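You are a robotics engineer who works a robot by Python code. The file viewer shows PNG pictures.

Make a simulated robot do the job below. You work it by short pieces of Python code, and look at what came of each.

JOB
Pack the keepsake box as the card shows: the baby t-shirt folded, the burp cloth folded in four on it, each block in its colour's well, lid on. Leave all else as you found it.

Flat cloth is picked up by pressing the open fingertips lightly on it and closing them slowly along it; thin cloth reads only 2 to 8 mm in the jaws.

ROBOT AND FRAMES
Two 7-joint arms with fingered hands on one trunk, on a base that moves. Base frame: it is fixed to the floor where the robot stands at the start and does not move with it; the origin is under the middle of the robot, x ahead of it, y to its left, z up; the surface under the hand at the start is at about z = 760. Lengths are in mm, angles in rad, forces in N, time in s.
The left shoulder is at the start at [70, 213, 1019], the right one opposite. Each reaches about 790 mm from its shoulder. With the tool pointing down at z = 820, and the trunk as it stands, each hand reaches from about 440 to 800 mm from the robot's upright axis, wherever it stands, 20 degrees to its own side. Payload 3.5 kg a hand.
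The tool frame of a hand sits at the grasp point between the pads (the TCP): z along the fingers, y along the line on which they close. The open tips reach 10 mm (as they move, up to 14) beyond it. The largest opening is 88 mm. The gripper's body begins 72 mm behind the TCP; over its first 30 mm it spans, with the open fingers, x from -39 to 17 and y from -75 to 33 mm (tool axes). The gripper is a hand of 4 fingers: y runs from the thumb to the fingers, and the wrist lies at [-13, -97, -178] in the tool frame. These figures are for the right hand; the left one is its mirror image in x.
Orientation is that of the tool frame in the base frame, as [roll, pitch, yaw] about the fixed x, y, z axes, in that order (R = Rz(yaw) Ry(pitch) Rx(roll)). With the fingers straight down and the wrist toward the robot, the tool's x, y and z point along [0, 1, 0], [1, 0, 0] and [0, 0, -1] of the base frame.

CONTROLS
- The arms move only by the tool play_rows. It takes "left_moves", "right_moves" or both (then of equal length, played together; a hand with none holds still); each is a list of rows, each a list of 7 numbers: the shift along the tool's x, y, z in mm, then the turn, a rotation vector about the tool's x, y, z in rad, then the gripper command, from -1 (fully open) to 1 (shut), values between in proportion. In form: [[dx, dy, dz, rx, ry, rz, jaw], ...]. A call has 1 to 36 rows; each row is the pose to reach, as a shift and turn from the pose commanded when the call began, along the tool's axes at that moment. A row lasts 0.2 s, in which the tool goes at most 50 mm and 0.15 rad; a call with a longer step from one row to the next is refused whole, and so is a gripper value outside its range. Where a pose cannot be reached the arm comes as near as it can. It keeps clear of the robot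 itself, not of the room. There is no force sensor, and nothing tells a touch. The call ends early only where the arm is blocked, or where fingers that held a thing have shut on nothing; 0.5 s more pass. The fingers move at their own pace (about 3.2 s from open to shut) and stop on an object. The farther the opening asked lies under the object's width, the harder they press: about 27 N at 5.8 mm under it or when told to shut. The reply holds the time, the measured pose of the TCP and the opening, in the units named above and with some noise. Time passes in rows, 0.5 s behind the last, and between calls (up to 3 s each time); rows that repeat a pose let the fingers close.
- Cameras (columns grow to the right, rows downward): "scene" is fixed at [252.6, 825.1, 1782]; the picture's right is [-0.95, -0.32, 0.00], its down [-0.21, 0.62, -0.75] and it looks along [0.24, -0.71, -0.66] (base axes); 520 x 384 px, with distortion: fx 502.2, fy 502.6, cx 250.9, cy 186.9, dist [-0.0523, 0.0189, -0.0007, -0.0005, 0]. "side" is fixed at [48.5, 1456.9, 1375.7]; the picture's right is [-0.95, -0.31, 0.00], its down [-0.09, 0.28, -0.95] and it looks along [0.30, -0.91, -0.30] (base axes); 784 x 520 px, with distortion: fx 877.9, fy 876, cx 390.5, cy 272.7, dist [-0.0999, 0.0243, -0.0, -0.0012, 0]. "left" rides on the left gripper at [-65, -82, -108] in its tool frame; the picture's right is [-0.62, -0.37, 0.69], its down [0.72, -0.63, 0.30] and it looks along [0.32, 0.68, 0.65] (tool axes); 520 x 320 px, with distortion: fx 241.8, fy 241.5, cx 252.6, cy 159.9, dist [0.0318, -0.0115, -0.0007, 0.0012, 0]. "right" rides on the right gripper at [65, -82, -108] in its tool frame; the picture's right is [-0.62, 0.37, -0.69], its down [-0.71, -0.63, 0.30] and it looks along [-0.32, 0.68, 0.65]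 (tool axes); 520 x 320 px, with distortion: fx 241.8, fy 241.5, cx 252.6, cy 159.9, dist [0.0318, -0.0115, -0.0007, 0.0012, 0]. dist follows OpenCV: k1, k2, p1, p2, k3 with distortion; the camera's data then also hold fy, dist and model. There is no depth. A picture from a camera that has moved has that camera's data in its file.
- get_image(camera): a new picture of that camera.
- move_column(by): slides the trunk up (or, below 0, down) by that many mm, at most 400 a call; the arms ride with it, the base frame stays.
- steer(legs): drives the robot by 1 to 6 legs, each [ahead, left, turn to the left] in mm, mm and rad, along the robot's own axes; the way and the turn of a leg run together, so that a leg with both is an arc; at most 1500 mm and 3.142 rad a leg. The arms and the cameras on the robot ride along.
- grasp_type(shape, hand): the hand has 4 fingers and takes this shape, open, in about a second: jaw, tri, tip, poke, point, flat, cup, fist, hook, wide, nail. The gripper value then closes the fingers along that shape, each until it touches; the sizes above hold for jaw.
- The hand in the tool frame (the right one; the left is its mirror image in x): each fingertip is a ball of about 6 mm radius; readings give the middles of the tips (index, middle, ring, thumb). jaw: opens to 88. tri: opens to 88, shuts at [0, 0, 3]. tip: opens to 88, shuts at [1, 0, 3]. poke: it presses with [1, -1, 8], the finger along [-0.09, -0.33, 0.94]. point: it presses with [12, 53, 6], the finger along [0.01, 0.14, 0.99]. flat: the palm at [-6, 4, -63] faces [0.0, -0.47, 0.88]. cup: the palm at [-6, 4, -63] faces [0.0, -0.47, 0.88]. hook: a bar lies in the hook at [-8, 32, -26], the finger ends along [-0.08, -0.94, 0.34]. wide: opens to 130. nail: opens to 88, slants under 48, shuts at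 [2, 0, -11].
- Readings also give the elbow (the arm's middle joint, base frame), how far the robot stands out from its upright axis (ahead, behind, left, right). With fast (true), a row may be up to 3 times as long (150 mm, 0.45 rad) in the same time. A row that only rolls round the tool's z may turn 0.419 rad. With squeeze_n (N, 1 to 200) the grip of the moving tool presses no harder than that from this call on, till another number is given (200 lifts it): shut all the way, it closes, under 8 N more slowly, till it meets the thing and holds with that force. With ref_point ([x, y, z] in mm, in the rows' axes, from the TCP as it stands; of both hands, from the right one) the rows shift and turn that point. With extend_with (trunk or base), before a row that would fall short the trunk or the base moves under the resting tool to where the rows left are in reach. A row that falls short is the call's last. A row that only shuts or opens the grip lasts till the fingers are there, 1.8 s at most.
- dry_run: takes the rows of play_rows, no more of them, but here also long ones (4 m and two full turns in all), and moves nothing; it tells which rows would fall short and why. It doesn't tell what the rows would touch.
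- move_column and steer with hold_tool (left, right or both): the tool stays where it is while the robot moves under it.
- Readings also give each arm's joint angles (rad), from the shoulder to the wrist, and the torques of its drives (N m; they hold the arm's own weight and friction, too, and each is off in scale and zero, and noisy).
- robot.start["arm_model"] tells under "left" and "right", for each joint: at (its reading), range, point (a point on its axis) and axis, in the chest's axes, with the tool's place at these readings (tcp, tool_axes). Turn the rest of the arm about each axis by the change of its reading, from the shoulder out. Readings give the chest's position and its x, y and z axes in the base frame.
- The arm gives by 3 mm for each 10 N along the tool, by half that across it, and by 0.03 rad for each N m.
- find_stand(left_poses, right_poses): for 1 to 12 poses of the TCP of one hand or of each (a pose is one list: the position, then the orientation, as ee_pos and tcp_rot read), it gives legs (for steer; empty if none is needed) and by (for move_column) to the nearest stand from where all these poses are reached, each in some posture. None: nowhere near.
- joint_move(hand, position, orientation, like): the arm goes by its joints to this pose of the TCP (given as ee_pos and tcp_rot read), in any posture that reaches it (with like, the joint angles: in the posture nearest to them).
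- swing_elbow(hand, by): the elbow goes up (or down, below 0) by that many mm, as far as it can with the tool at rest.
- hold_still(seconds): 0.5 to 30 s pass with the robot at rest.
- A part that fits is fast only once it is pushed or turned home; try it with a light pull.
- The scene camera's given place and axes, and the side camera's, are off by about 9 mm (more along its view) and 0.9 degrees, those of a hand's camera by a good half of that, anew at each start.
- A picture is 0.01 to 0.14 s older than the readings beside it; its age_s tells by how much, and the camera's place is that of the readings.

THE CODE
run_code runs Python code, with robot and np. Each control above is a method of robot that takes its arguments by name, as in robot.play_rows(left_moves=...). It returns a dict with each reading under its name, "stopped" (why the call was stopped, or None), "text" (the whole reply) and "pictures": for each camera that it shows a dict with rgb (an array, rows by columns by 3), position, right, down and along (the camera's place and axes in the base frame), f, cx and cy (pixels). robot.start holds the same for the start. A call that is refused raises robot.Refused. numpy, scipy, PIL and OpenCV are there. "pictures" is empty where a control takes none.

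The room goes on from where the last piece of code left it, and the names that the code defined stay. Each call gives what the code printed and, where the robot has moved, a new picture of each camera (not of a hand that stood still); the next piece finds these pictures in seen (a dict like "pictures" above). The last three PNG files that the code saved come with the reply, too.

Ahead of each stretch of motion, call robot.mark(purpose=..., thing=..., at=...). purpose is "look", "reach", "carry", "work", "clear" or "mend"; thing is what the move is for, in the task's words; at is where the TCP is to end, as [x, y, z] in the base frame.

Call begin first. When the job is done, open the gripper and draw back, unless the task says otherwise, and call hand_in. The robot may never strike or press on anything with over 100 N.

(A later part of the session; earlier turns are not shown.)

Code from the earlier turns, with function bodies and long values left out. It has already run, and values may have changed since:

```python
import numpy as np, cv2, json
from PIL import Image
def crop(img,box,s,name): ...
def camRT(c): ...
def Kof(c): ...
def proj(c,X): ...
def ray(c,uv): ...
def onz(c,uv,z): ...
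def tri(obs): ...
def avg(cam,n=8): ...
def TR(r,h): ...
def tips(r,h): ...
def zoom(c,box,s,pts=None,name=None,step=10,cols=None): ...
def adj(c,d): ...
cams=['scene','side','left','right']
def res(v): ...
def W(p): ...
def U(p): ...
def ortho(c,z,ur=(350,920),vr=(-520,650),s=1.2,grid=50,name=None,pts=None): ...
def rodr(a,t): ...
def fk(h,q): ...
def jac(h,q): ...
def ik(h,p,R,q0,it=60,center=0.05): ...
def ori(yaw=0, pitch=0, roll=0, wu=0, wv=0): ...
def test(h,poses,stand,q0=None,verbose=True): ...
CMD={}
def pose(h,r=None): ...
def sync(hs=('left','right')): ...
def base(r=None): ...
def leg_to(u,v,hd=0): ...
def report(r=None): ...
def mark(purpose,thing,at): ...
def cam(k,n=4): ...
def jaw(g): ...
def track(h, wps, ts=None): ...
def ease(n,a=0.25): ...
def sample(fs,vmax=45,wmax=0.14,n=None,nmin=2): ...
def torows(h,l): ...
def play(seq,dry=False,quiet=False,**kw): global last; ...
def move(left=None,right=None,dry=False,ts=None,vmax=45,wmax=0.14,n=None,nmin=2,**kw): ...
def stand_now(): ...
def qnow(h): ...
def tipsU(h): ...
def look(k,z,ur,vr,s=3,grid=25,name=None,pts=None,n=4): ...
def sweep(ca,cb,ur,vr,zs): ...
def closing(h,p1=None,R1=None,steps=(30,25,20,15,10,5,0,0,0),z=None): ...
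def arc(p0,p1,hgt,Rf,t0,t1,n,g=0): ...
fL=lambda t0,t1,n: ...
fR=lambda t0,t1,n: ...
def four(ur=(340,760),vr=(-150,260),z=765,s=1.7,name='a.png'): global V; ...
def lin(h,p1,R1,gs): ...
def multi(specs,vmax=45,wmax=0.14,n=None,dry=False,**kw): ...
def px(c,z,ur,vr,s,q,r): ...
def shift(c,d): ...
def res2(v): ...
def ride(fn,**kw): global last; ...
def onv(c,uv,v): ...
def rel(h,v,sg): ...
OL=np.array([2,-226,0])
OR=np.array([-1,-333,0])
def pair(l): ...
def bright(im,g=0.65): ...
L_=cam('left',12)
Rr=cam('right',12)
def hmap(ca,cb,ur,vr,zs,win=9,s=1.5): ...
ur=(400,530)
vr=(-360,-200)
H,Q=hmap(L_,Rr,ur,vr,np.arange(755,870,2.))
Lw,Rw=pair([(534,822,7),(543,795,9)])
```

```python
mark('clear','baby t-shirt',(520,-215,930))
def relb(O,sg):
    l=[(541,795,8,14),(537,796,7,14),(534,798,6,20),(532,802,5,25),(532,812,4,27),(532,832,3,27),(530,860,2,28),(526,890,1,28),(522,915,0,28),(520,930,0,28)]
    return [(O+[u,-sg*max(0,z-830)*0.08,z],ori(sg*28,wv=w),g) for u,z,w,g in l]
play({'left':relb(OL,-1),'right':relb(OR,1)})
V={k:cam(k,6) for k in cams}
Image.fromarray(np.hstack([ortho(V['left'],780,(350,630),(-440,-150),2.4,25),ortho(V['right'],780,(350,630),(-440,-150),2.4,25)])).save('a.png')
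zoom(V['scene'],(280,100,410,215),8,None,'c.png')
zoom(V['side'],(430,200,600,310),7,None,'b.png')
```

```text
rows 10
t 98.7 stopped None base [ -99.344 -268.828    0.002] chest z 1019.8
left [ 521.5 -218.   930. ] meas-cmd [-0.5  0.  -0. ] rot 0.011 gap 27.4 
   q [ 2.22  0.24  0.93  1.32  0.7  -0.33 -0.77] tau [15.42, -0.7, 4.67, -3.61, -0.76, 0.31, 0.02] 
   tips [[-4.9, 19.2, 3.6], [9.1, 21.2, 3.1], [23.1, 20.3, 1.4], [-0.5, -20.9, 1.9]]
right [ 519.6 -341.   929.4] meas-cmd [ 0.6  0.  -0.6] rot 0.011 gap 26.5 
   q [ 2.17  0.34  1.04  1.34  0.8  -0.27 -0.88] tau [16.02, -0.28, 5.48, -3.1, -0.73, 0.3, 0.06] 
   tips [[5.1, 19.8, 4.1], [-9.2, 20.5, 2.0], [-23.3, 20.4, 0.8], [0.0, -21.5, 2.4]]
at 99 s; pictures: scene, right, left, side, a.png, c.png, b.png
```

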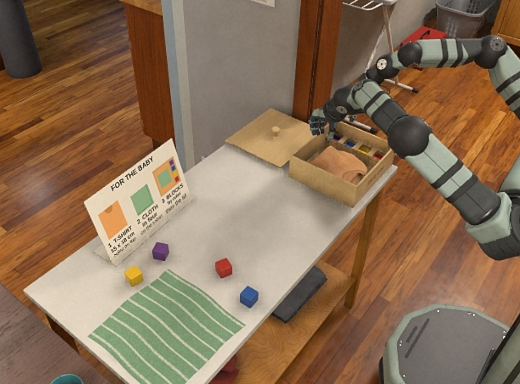

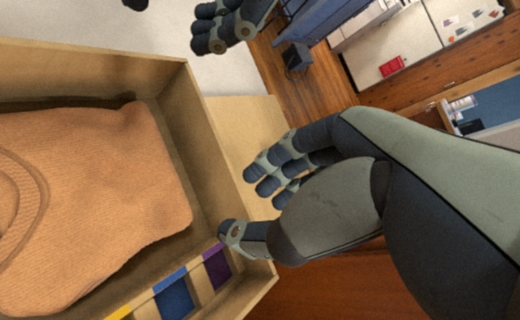

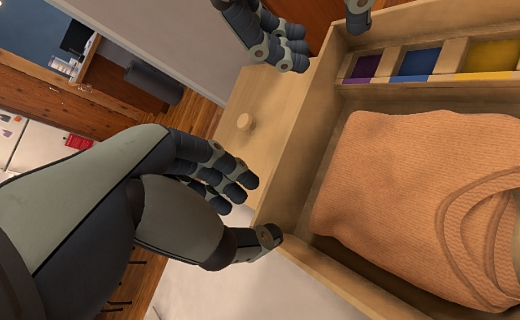

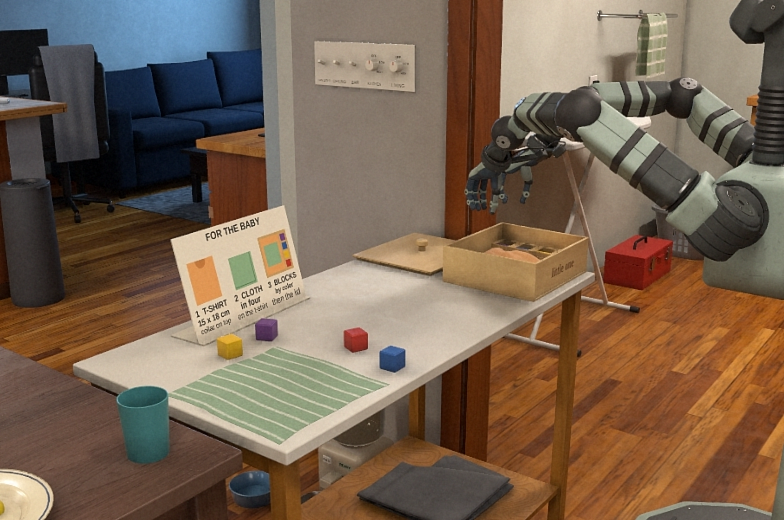

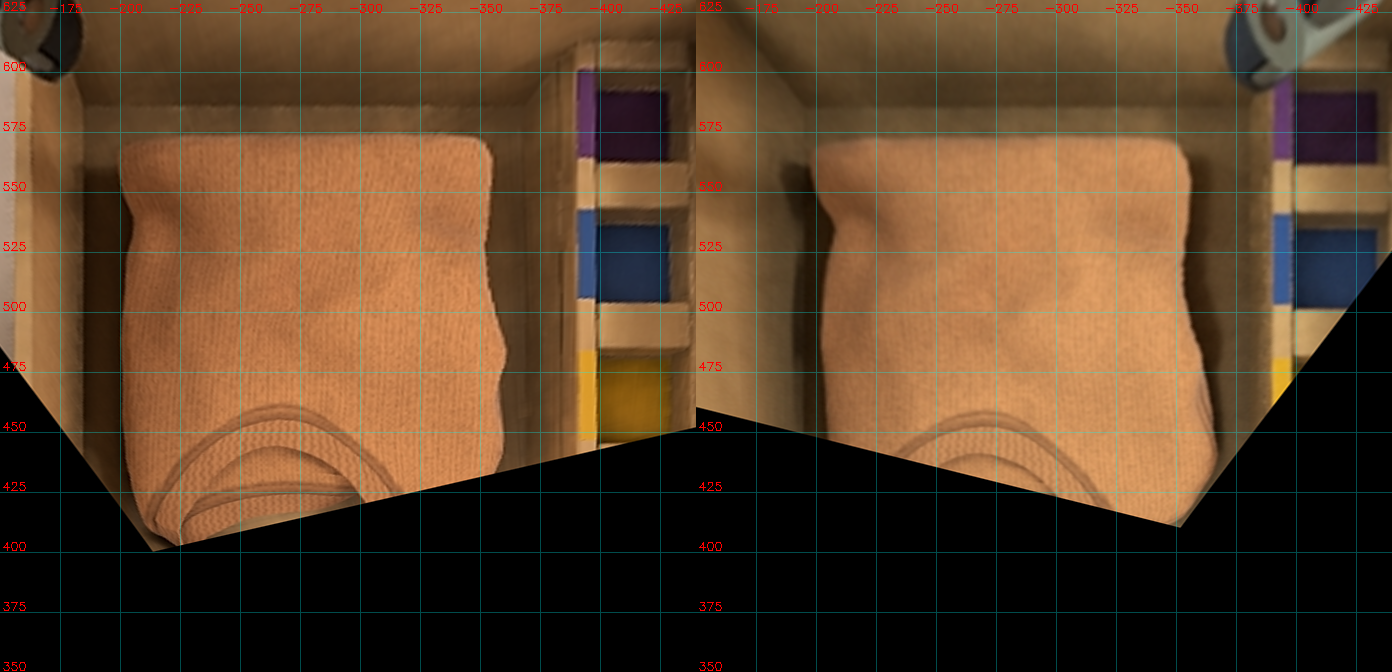

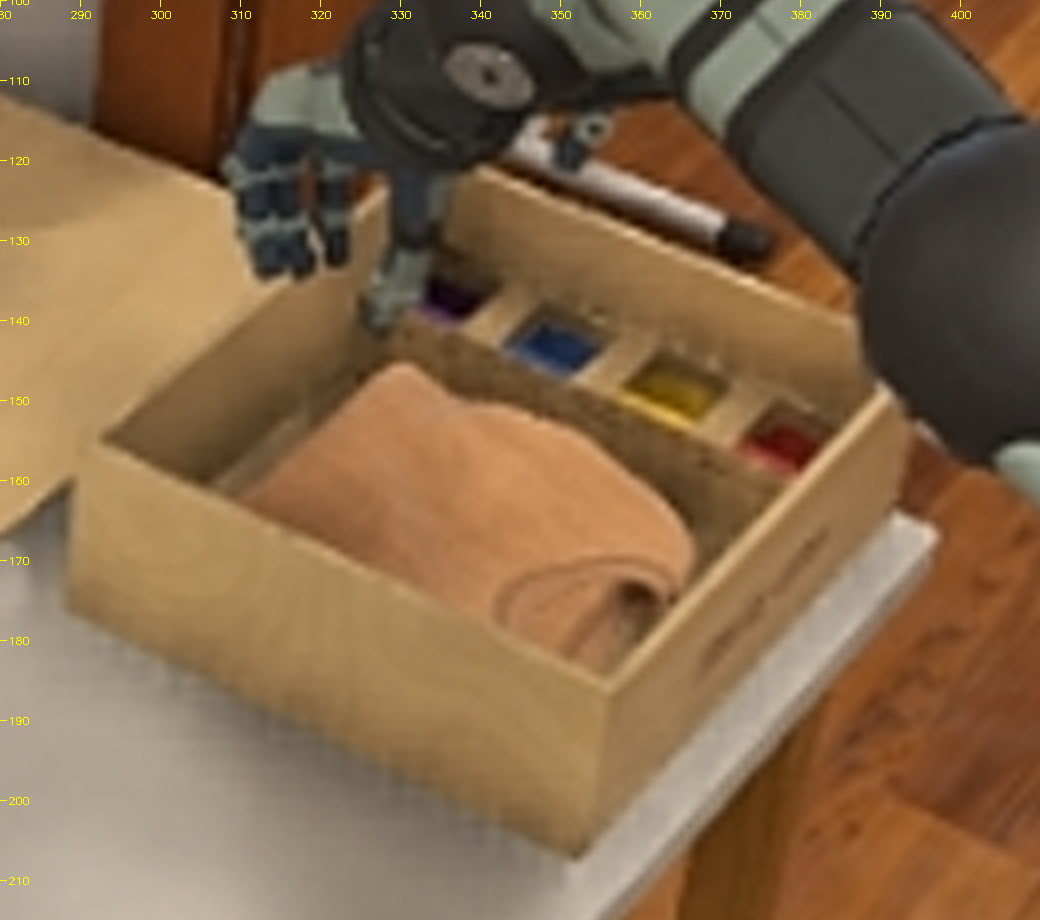

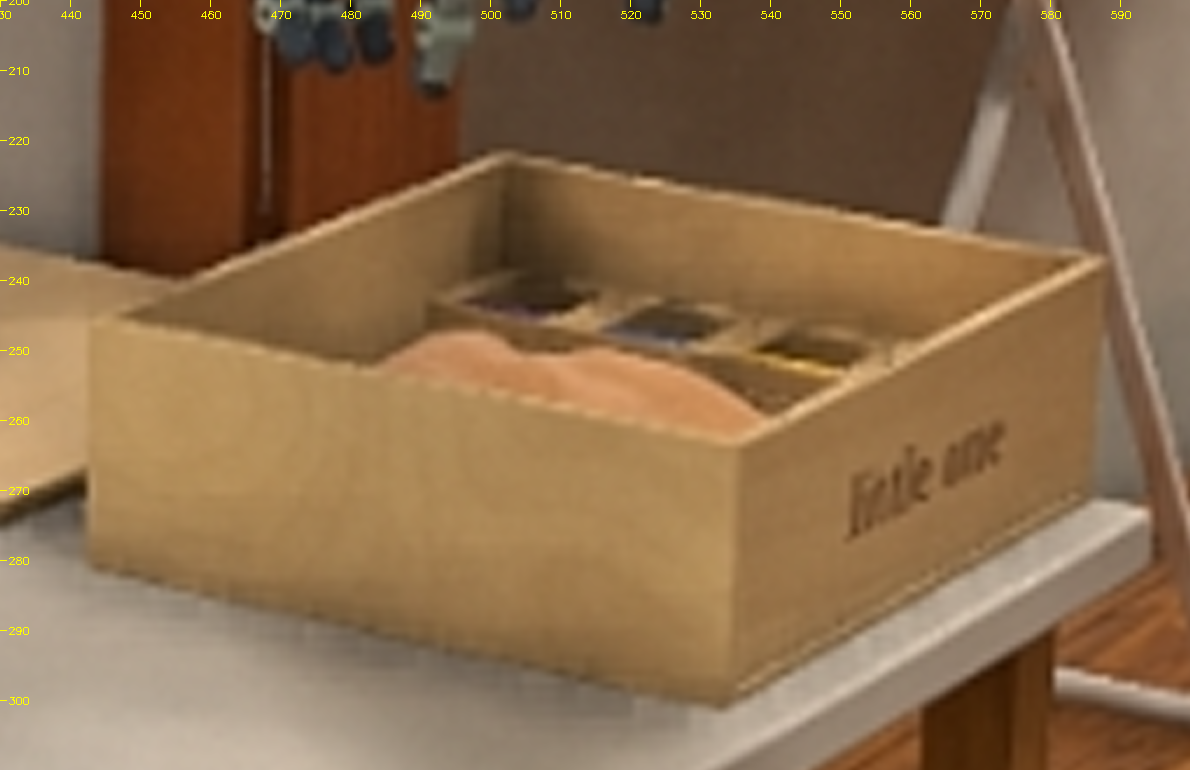

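```python
print('hump',onv(V['side'],(515,249.7),-325),onv(V['side'],(499,247.3),-345))
VB=dict(V)
st=(2,455,0,1019)
test('left',[((624,456,768),ori(-87,pitch=4)),((624,420,905),ori(-87)),((624,540,772),ori(-87))],st,qnow('left'))
test('right',[((395,463,768),ori(87,pitch=4)),((395,420,905),ori(87)),((395,540,772),ori(87))],st,qnow('right'))
mark('reach','burp cloth',(626,506,930))
ride(robot.steer,legs=[leg_to(5,455)])
a=look('left',759,(340,720),(280,640),1.9);b=look('right',759,(340,720),(280,640),1.9)
Image.fromarray(np.hstack([a,b])).save('a.png')
```

```text
hump [ 501.136 -325.     813.228] [ 554.503 -345.     805.112]
left [624 456 768] err 0.0 0.000 q [ 1.67  0.03  0.74  0.65  0.05 -0.99 -1.53] marg 0.44 j2 elbow [ 365.  659. 1028.]
left [624 420 905] err 0.0 0.000 q [ 1.88 -0.11  0.68  0.49  0.   -1.23 -1.25] marg 0.29 j2 elbow [ 354.  618. 1086.]
left [624 540 772] err 0.0 0.000 q [ 1.76  0.17  0.57  0.77 -0.11 -1.02 -1.47] marg 0.57 j2 elbow [ 362.  703. 1051.]
right [395 463 768] err 0.0 0.000 q [ 1.9   0.52  1.    2.02  0.37 -0.12 -1.57] marg 0.49 j4 elbow [ 328.  117. 1093.]
right [395 420 905] err 0.0 0.000 q [ 2.25  0.66  1.12  2.06  0.59 -0.47 -1.4 ] marg 0.45 j4 elbow [ 270.   84. 1168.]
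right [395 540 772] err 0.0 0.000 q [ 1.89  0.23  1.09  1.86  0.45 -0.1  -1.39] marg 0.63 j2 elbow [ 352.  200. 1100.]
t 103.1 stopped None base [  3.052 455.568   0.003] chest z 1019.7
left [625.8 505.8 929.9] meas-cmd [-0.5  0.  -0. ] rot 0.011 gap 27.4 
   q [ 2.22  0.24  0.93  1.32  0.7  -0.32 -0.77] tau [15.29, -0.08, 4.83, -3.18, -0.76, 0.35, 0.02] 
   tips [[-4.9, 19.2, 3.6], [9.1, 21.2, 3.1], [23.1, 20.3, 1.4], [-0.5, -20.9, 1.9]]
right [624.7 382.9 929.6] meas-cmd [ 0.6  0.  -0.6] rot 0.011 gap 26.5 
   q [ 2.17  0.34  1.04  1.34  0.8  -0.27 -0.88] tau [16.78, 0.05, 5.77, -2.84, -0.69, 0.33, 0.04] 
   tips [[5.1, 19.8, 4.1], [-9.2, 20.5, 2.0], [-23.3, 20.4, 0.8], [0.0, -21.5, 2.4]]
at 103 s; pictures: scene, right, left, side, a.png
```

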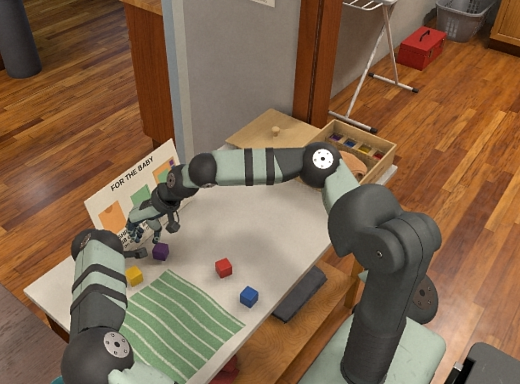

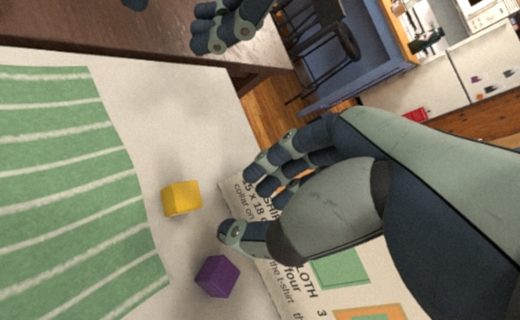

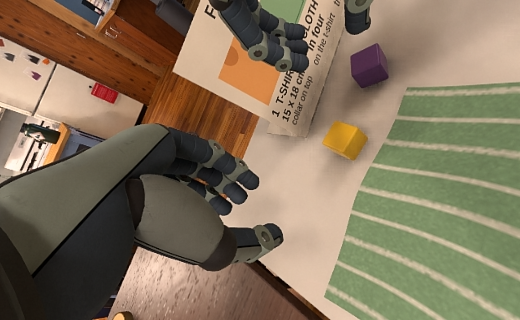

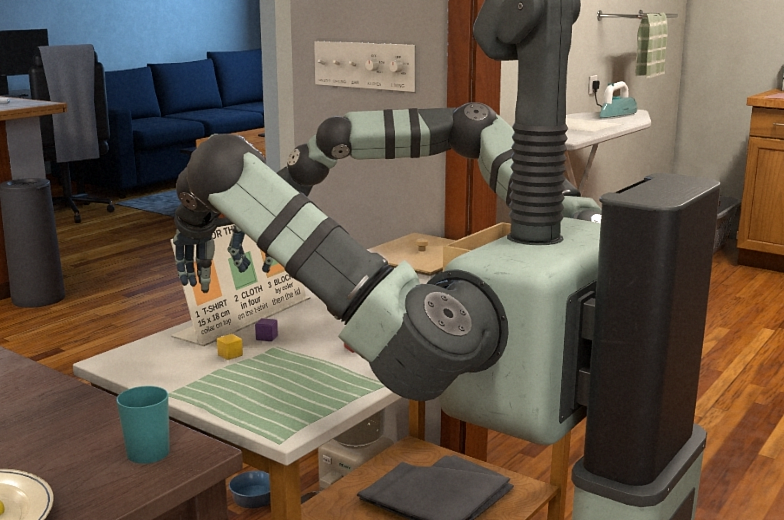

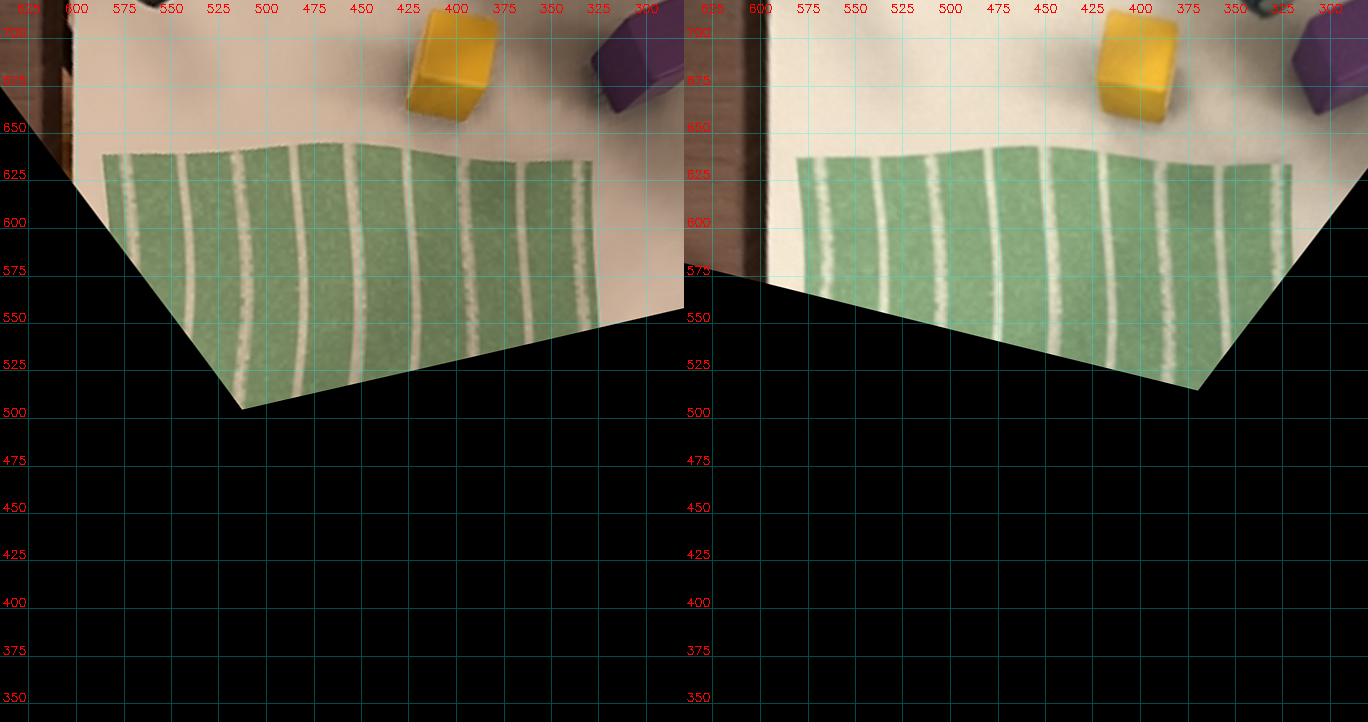

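```python
mark('reach','burp cloth',(624,456,792))
sp={'left':([((624,480,860),ori(-60),28),((624,456,792),ori(-87,pitch=4),28)],[.55,1]),
    'right':([((470,400,880),ori(58),28),((396,460,792),ori(87,pitch=4),28)],[.5,1])}
rr=multi(sp,dry=True)
if 'every row' in rr['text']:
    multi(sp)
    a=look('left',759,(560,700),(380,530),4.4,pts=tipsU('left'));b=look('right',759,(330,470),(385,535),4.4,pts=tipsU('right'))
    Image.fromarray(np.hstack([a,b])).save('a.png')
```

```text
every row is in reach
left fingertips at the last pose, as now bent (base frame): [[724.0, 214.0, 791.0], [738.0, 211.0, 791.0], [751.0, 207.0, 793.0], [740.0, 253.0, 789.0]]
right fingertips at the last pose, as now bent (base frame): [[525.0, 332.0, 791.0], [538.0, 326.0, 791.0], [551.0, 321.0, 793.0], [514.0, 292.0, 788.0]]
rows 10
t 105.5 stopped None base [  3.02  455.663   0.003] chest z 1019.8
left [622.3 454.9 792.6] meas-cmd [-1.7 -1.1  0.6] rot 0.010 gap 27.4 
   q [ 1.76  0.08  0.77  0.79  0.1  -0.95 -1.53] tau [18.08, -0.79, 3.78, -3.05, -0.85, 0.11, 0.06] 
   tips [[-4.9, 19.2, 3.6], [9.1, 21.2, 3.1], [23.1, 20.3, 1.4], [-0.5, -20.9, 1.9]]
right [395.  461.2 793.4] meas-cmd [-1.   1.2  1.4] rot 0.014 gap 26.5 
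   q [ 1.96  0.56  1.03  2.08  0.4  -0.14 -1.52] tau [12.87, -0.75, 5.95, -1.41, -1.09, -0.09, 0.07] 
   tips [[5.1, 19.8, 4.1], [-9.2, 20.5, 2.0], [-23.3, 20.4, 0.8], [0.0, -21.5, 2.4]]
at 105 s; pictures: scene, right, left, side, a.png
```

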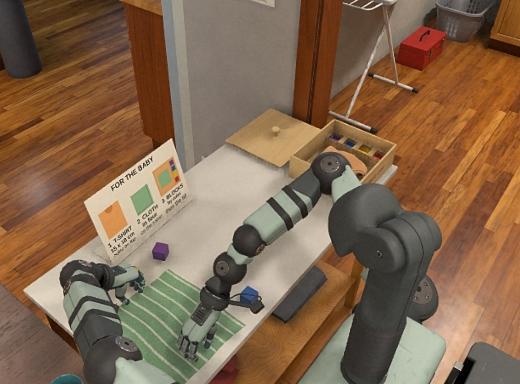

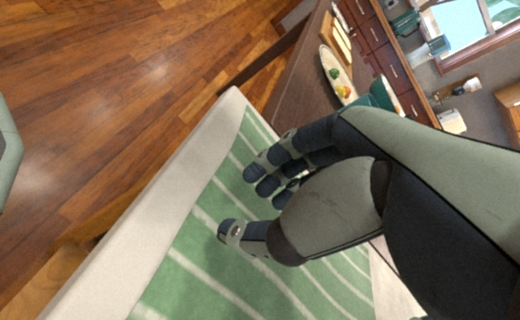

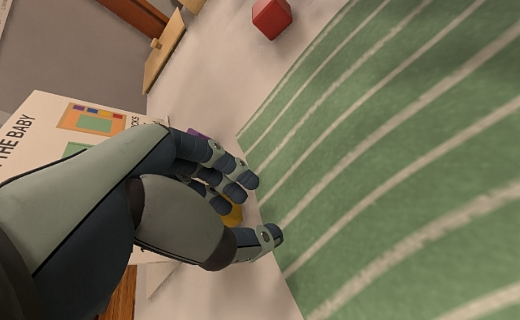

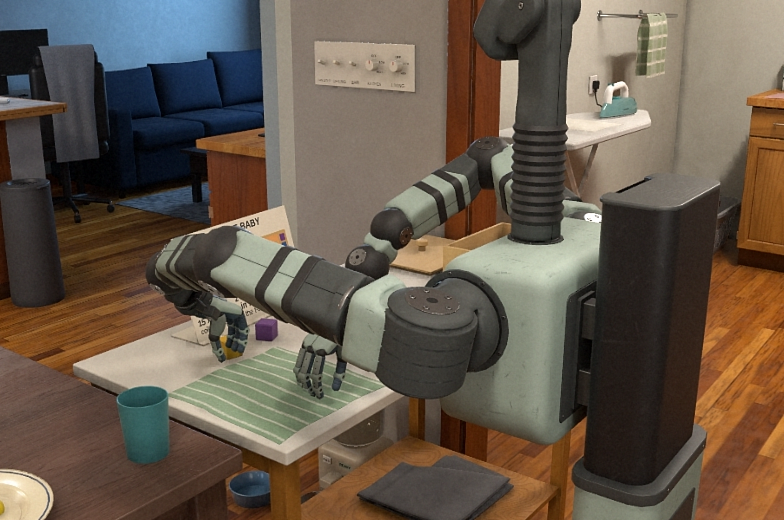

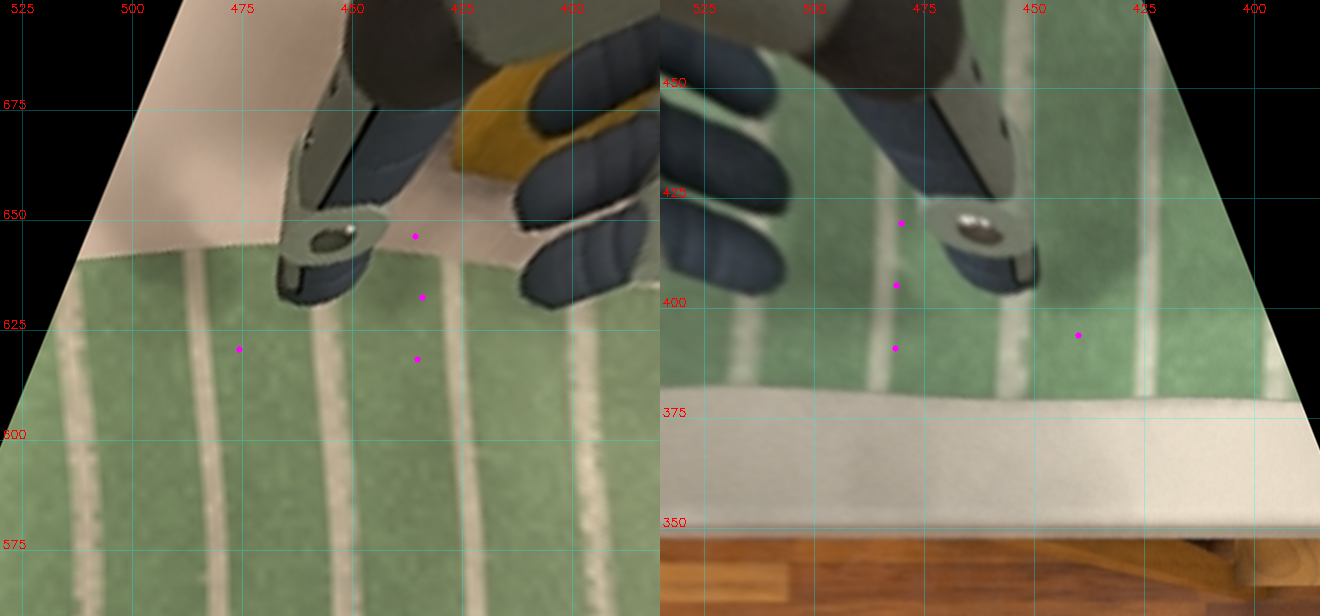

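```python
move([((625,459.5,763),None,28)],[((396,454.5,765),None,28)],n=4)
```

```text
rows 4
t 106.6 stopped None base [  3.114 455.695   0.003] chest z 1020.2
left [622.9 457.7 766.4] meas-cmd [-2.1 -1.8  3.4] rot 0.006 gap 27.6 
   q [ 1.7   0.07  0.76  0.75  0.07 -0.93 -1.55] tau [15.25, -1.27, 2.43, -2.66, -0.65, -0.11, -0.03] 
   tips [[-4.9, 19.2, 3.6], [9.1, 21.2, 3.1], [23.1, 20.3, 1.4], [-0.3, -20.0, 2.5]]
right [395.4 456.  769.5] meas-cmd [-0.6  1.5  4.5] rot 0.013 gap 26.9 
   q [ 1.91  0.56  0.99  2.06  0.37 -0.11 -1.58] tau [11.41, -1.55, 4.26, -0.9, -0.06, 0.06, 0.03] 
   tips [[5.1, 19.8, 4.1], [-9.2, 20.5, 2.0], [-23.3, 20.4, 0.8], [0.4, -20.2, 1.8]]
at 107 s; pictures: scene, right, left, side
```

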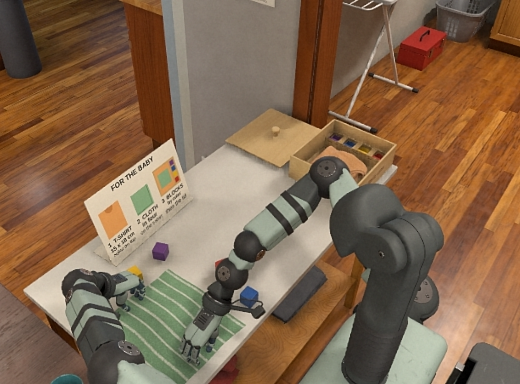

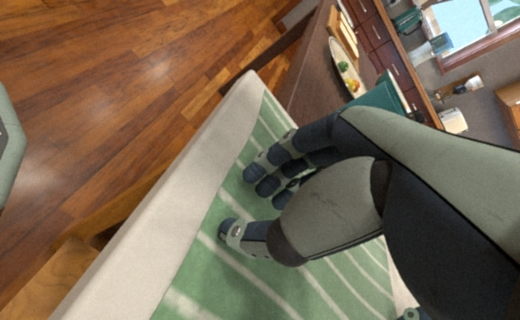

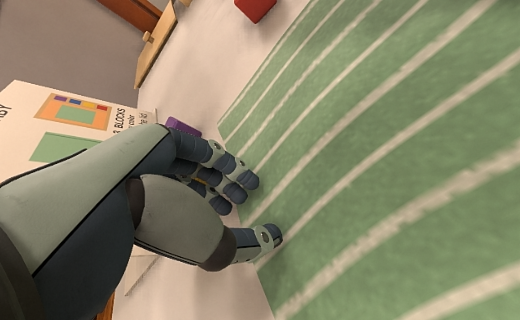

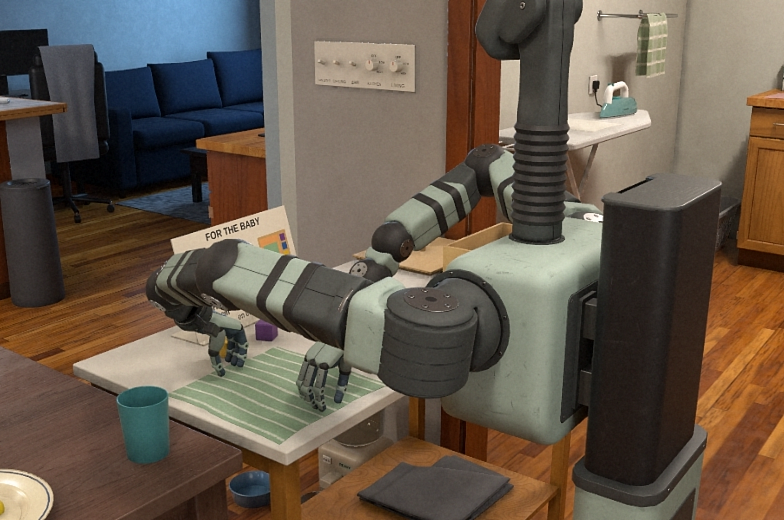

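```python
mark('work','burp cloth',(625,463,763))
gs=(28,23,18,13,8,0,0,0)
play({'left':closing('left',(625,463,763),None,gs,z=763.5),'right':closing('right',(396,451,765.3),None,gs,z=766)})
V={k:cam(k,1) for k in ['left','right']}
Image.fromarray(np.hstack([zoom(V['left'],(190,120,340,300),4.5),zoom(V['right'],(170,120,320,300),4.5)])).save('a.png')
```

```text
rows 8
t 109.8 stopped None base [  3.02  455.663   0.003] chest z 1020.0
left [623.6 461.3 765.6] meas-cmd [-1.4 -1.7  2.6] rot 0.007 gap 0.0 
   q [ 1.7   0.08  0.76  0.74  0.06 -0.94 -1.55] tau [15.67, -0.83, 2.63, -2.81, -0.38, 0.05, -0.05] 
   tips [[-5.5, 4.3, 3.6], [8.7, 1.5, 4.3], [22.8, -2.2, -0.4], [1.2, -2.8, 2.7]]
right [394.6 452.  768.6] meas-cmd [-1.4  1.   3.3] rot 0.012 gap 0.0 
   q [ 1.91  0.57  0.99  2.07  0.37 -0.12 -1.59] tau [12.41, -1.04, 5.37, -0.86, -0.75, 0.03, -0.03] 
   tips [[4.1, 3.6, 3.8], [-10.1, -0.1, 4.4], [-23.6, -1.2, 0.9], [-1.0, -1.4, 2.9]]
at 110 s; pictures: scene, right, left, side, a.png
```

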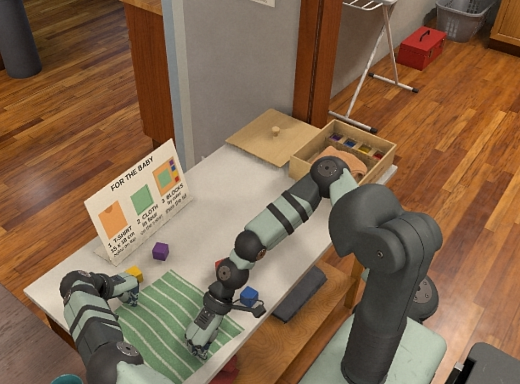

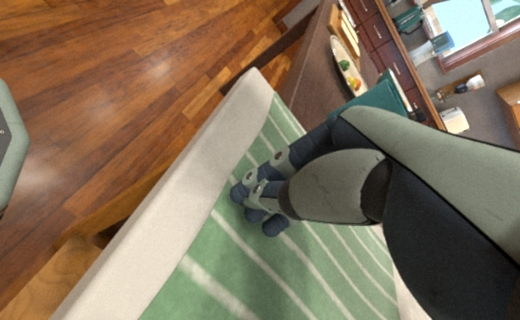

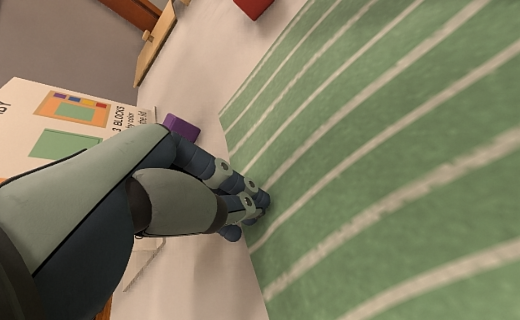

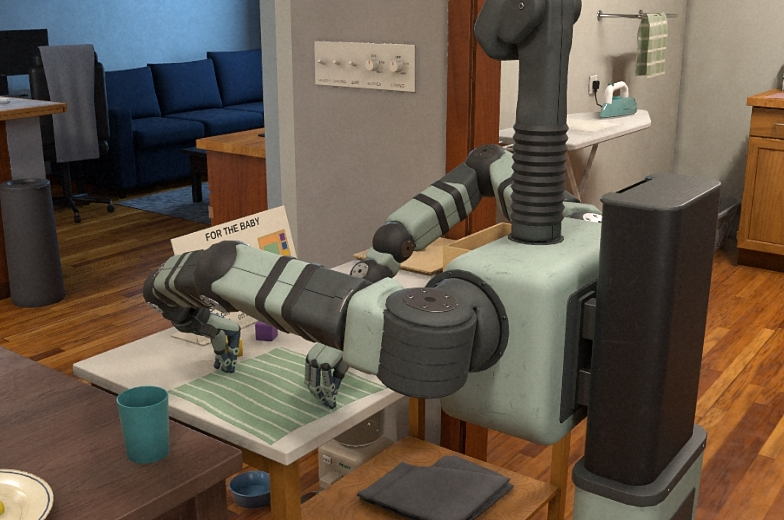

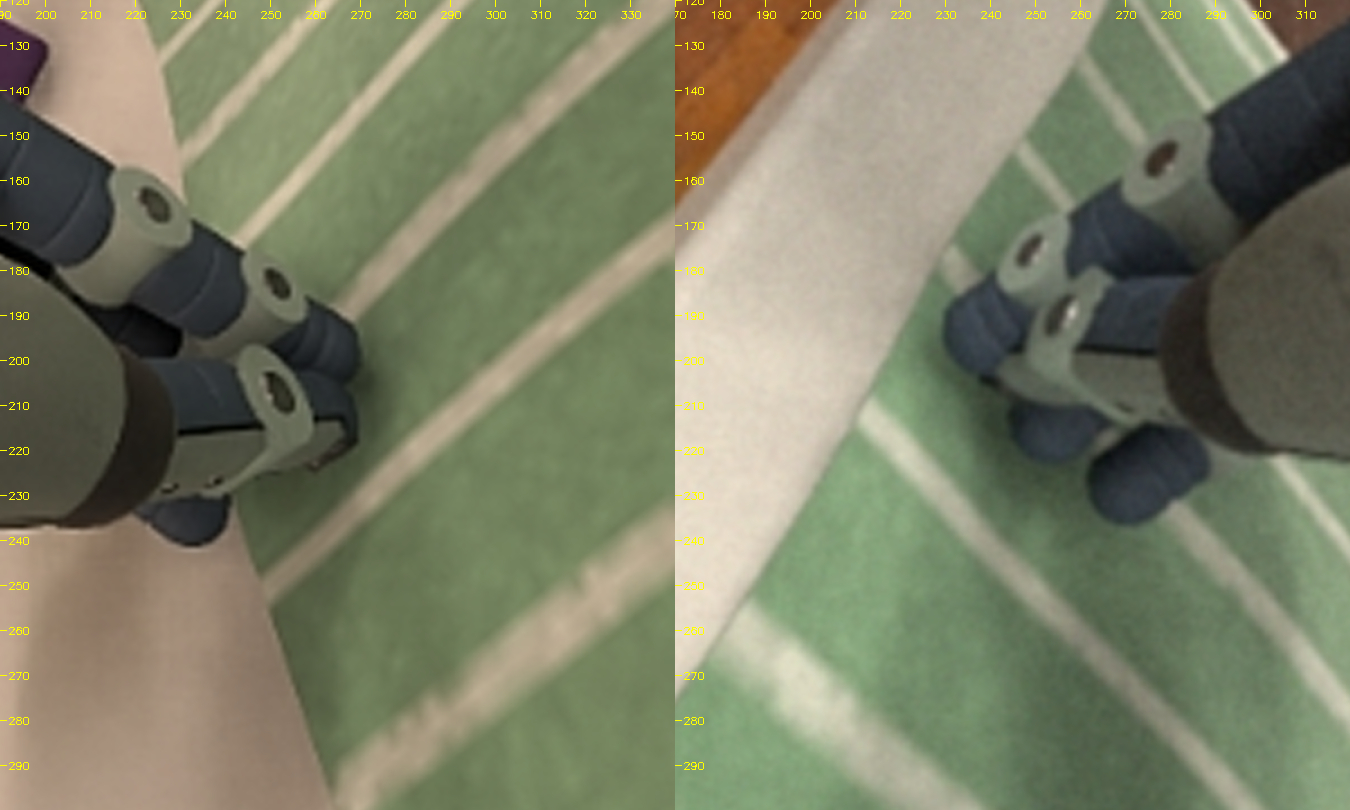

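```python
def tilt_of(h):
    R=pose(h)[1]; return np.degrees(np.arcsin(R[2,1])),np.degrees(np.arcsin(R[2,0]))
print(tilt_of('left'),tilt_of('right'))
mark('mend','burp cloth',(625,455,785))
gs=[0,13,20,27,33,36,36]
def seq(h,p1,R1):
    l=lin(h,p1,R1,gs); z0=CMD[h][0][2]
    return [(np.r_[p[:2],min(p1[2],z0+10*(i+1))],R,g) for i,(p,R,g) in enumerate(l)]
play({'left':seq('left',(625,452,785),ori(-87,pitch=1.3)),'right':seq('right',(396,462,787),ori(87,pitch=1.3))})
print(tilt_of('left'),tilt_of('right'))
a=look('left',758,(540,680),(380,530),4.4,pts=tipsU('left'));b=look('right',759,(330,470),(385,535),4.4,pts=tipsU('right'))
Image.fromarray(np.hstack([a,b])).save('a.png')
Image.fromarray(np.hstack([look('scene',757,(340,680),(300,630),2),look('side',757,(340,680),(300,630),2)])).save('b.png')
```

```text
(np.float64(4.273790711132852), np.float64(-0.28647889756541145)) (np.float64(4.502916800005615), np.float64(0.4010704565915762))
rows 7
t 112.3 stopped None base [  3.114 455.695   0.003] chest z 1019.8
left [623.8 450.4 785.3] meas-cmd [-1.2 -1.6  0.3] rot 0.010 gap 33.1 
   q [ 1.75  0.03  0.73  0.74  0.1  -0.96 -1.51] tau [18.18, -0.66, 3.59, -3.29, -0.84, 0.07, -0.05] 
   tips [[-5.4, 24.2, 3.0], [8.9, 23.3, 2.9], [23.3, 24.3, 0.0], [-0.7, -24.5, 2.0]]
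right [395.6 463.  788.2] meas-cmd [-0.4  1.   1.2] rot 0.009 gap 31.5 
   q [ 1.98  0.51  1.02  2.06  0.42 -0.14 -1.49] tau [13.66, 0.13, 6.31, -1.08, -1.04, 0.08, 0.05] 
   tips [[6.0, 23.2, 3.9], [-10.4, 22.8, 3.9], [-22.9, 22.8, 0.5], [-0.8, -22.8, 2.0]]
(np.float64(1.580878552265467), np.float64(-0.5156620156177408)) (np.float64(1.5809038534937456), np.float64(0.4010704565915762))
at 112 s; pictures: scene, right, left, side, a.png, b.png
```

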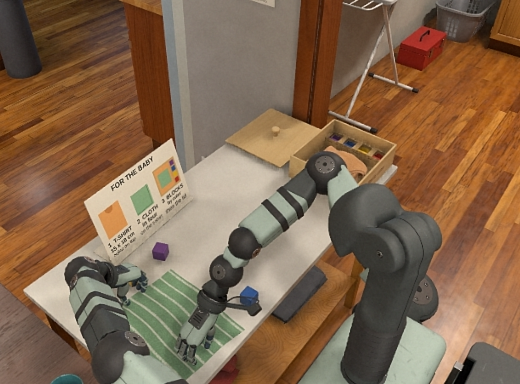

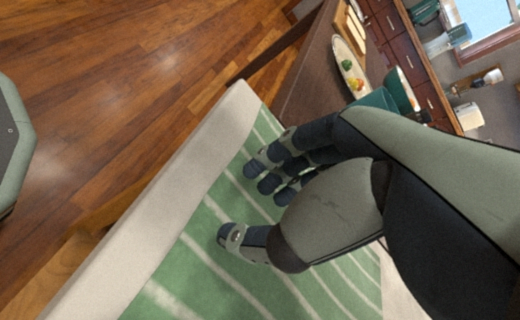

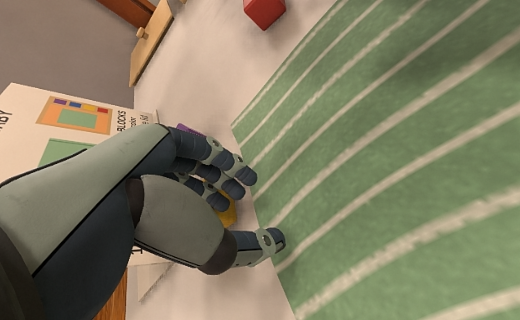

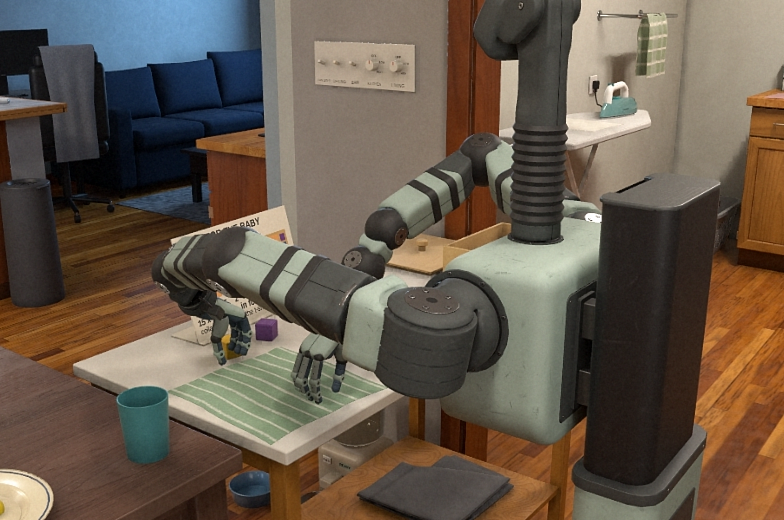

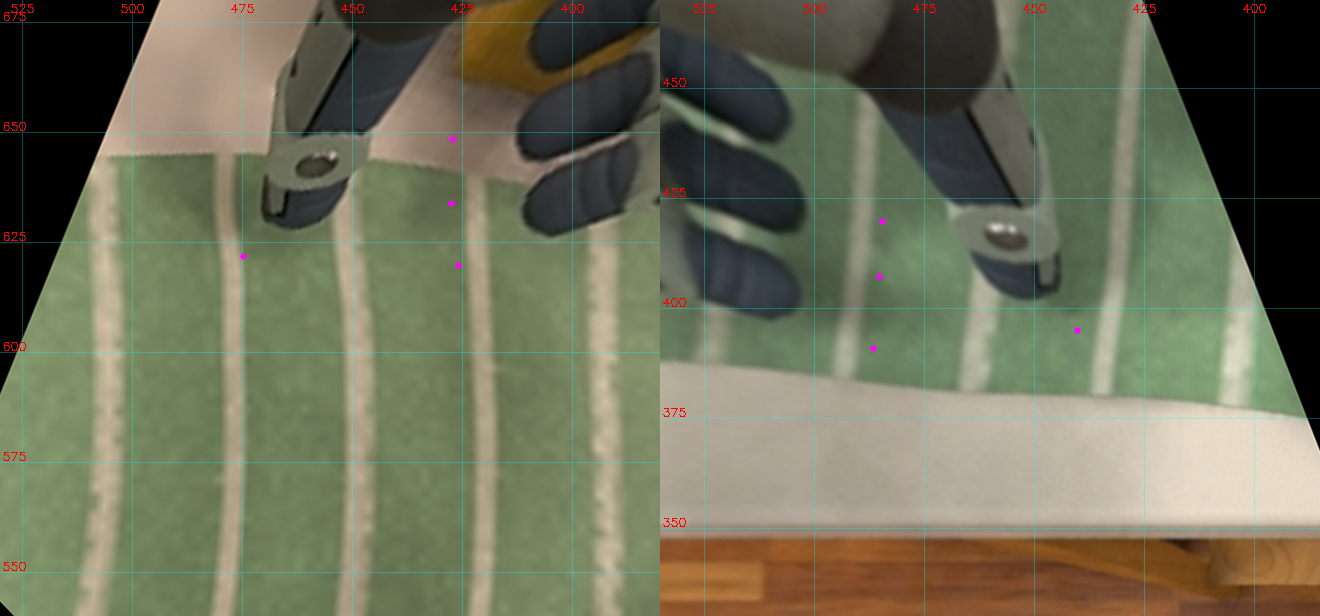

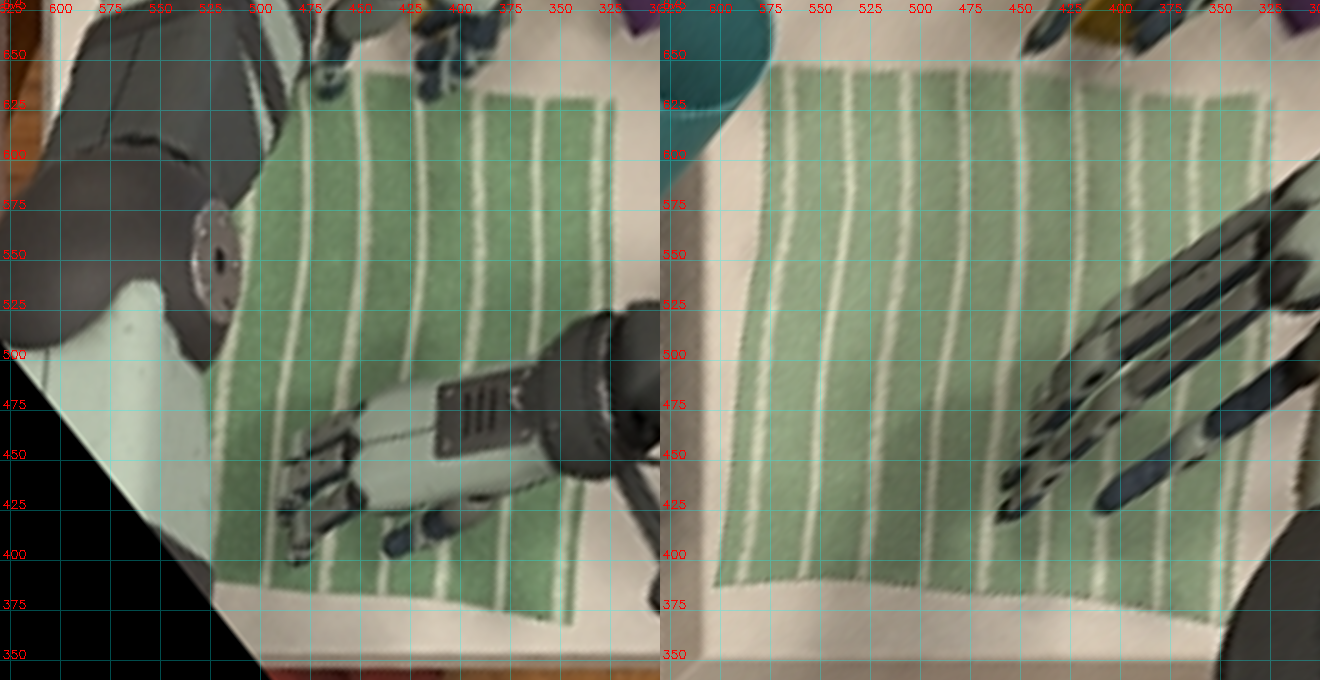

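```python
mark('work','burp cloth',(625,455,762.5))
move([((625,455,762.5),ori(-90,pitch=1.3),36)],[((396,462.5,764.5),ori(87,pitch=1.3),36)],n=4)
gs=(36,32.5,29,25.5,22,18.5)
play({'left':closing('left',None,None,gs),'right':closing('right',None,None,gs)})
V={k:cam(k,1) for k in ['left','right']}
Image.fromarray(np.hstack([zoom(V['left'],(190,120,340,300),4.5),zoom(V['right'],(170,120,320,300),4.5)])).save('a.png')
```

```text
rows 4
t 113.4 stopped None base [  3.114 455.695   0.003] chest z 1020.3
left [623.3 453.5 765.2] meas-cmd [-1.7 -1.5  2.7] rot 0.011 gap 36.1 
   q [ 1.68 -0.    0.71  0.63  0.06 -1.03 -1.55] tau [15.64, -1.1, 2.11, -2.79, -0.55, -0.03, -0.03] 
   tips [[-5.4, 24.2, 3.0], [8.5, 23.8, 3.7], [23.3, 24.3, 0.0], [-0.7, -24.5, 2.0]]
right [394.7 463.8 768.8] meas-cmd [-1.3  1.3  4.3] rot 0.009 gap 33.8 
   q [ 1.92  0.5   1.01  2.04  0.42 -0.1  -1.53] tau [11.11, -1.16, 4.01, -0.81, -0.31, -0.05, -0.03] 
   tips [[4.8, 24.0, 4.6], [-9.7, 23.9, 3.4], [-23.2, 24.5, -0.4], [0.1, -24.7, 2.9]]
rows 6
t 116.5 stopped stopped in row 6 (right hand): the held thing left the tool; the commanded pose is now the measured one base [  3.02  455.663   0.003] chest z 1020.1
left [623.2 453.1 763.9] meas-cmd [-1.8 -1.9  1.4] rot 0.013 gap 11.3 
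   q [ 1.68 -0.    0.71  0.63  0.06 -1.03 -1.55] tau [17.08, -0.14, 2.66, -2.98, -0.5, 0.08, -0.07] 
   tips [[-5.4, 10.5, 1.6], [8.9, 11.3, 1.8], [23.3, 8.5, 0.7], [-1.2, -5.7, 1.3]]
right [395.3 465.  768.7] meas-cmd [-0.7  2.5  4.2] rot 0.009 gap 19.6 
   q [ 1.92  0.5   1.02  2.04  0.42 -0.1  -1.52] tau [13.27, 0.26, 5.19, -0.75, -0.55, -0.09, -0.06] 
   tips [[4.2, 15.1, 3.3], [-9.2, 15.2, 4.0], [-22.9, 16.2, -0.3], [-0.2, -17.1, 2.3]]
t: 116.5
left_ee_pos: [735.2, 230.6, 763.9]
left_tcp_rot: [3.114, 0.012, -0.323]
left_finger_gap: 11.3
left_shape: jaw
left_fingertips: [[-5.4, 10.5, 1.6], [8.9, 11.3, 1.8], [23.3, 8.5, 0.7], [-1.2, -5.7, 1.3]]
left_joint angles: [1.677, -0.002, 0.71, 0.63, 0.063, -1.026, -1.546]
left_joint torques: [17.08, -0.14, 2.66, -2.98, -0.5, 0.08, -0.07]
left_elbow: [557.9, 498.1, 1030.1]
right_ee_pos: [523.0, 314.6, 768.7]
right_tcp_rot: [3.114, -0.007, 2.761]
right_finger_gap: 19.6
right_shape: jaw
right_fingertips: [[4.2, 15.1, 3.3], [-9.2, 15.2, 4.0], [-22.9, 16.2, -0.3], [-0.2, -17.1, 2.3]]
right_joint angles: [1.92, 0.496, 1.016, 2.042, 0.417, -0.105, -1.525]
right_joint torques: [13.27, 0.26, 5.19, -0.75, -0.55, -0.09, -0.06]
right_elbow: [355.9, 12.0, 1099.0]
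left joints allow a turn about the tool's z of: [0.0, -2.094]
right joints allow a turn about the tool's z of: [2.269, -1.92]
trunk travel left (down, up): [-583.0, 257.0]
robot x, y, heading: [148.2, 430.9, -0.322]
stands out: [680.0, 260.0, 280.0, 400.0]
chest position: [152.7, 430.5, 1020.1]
chest axes: [[0.9476, -0.3195, -0.0034], [0.3195, 0.9476, 0.0002], [0.0032, -0.0013, 1.0]]
stopped in row 6 (right hand): the held thing left the tool; the commanded pose is now the measured one
at 117 s; pictures: scene, right, left, side, a.png
```

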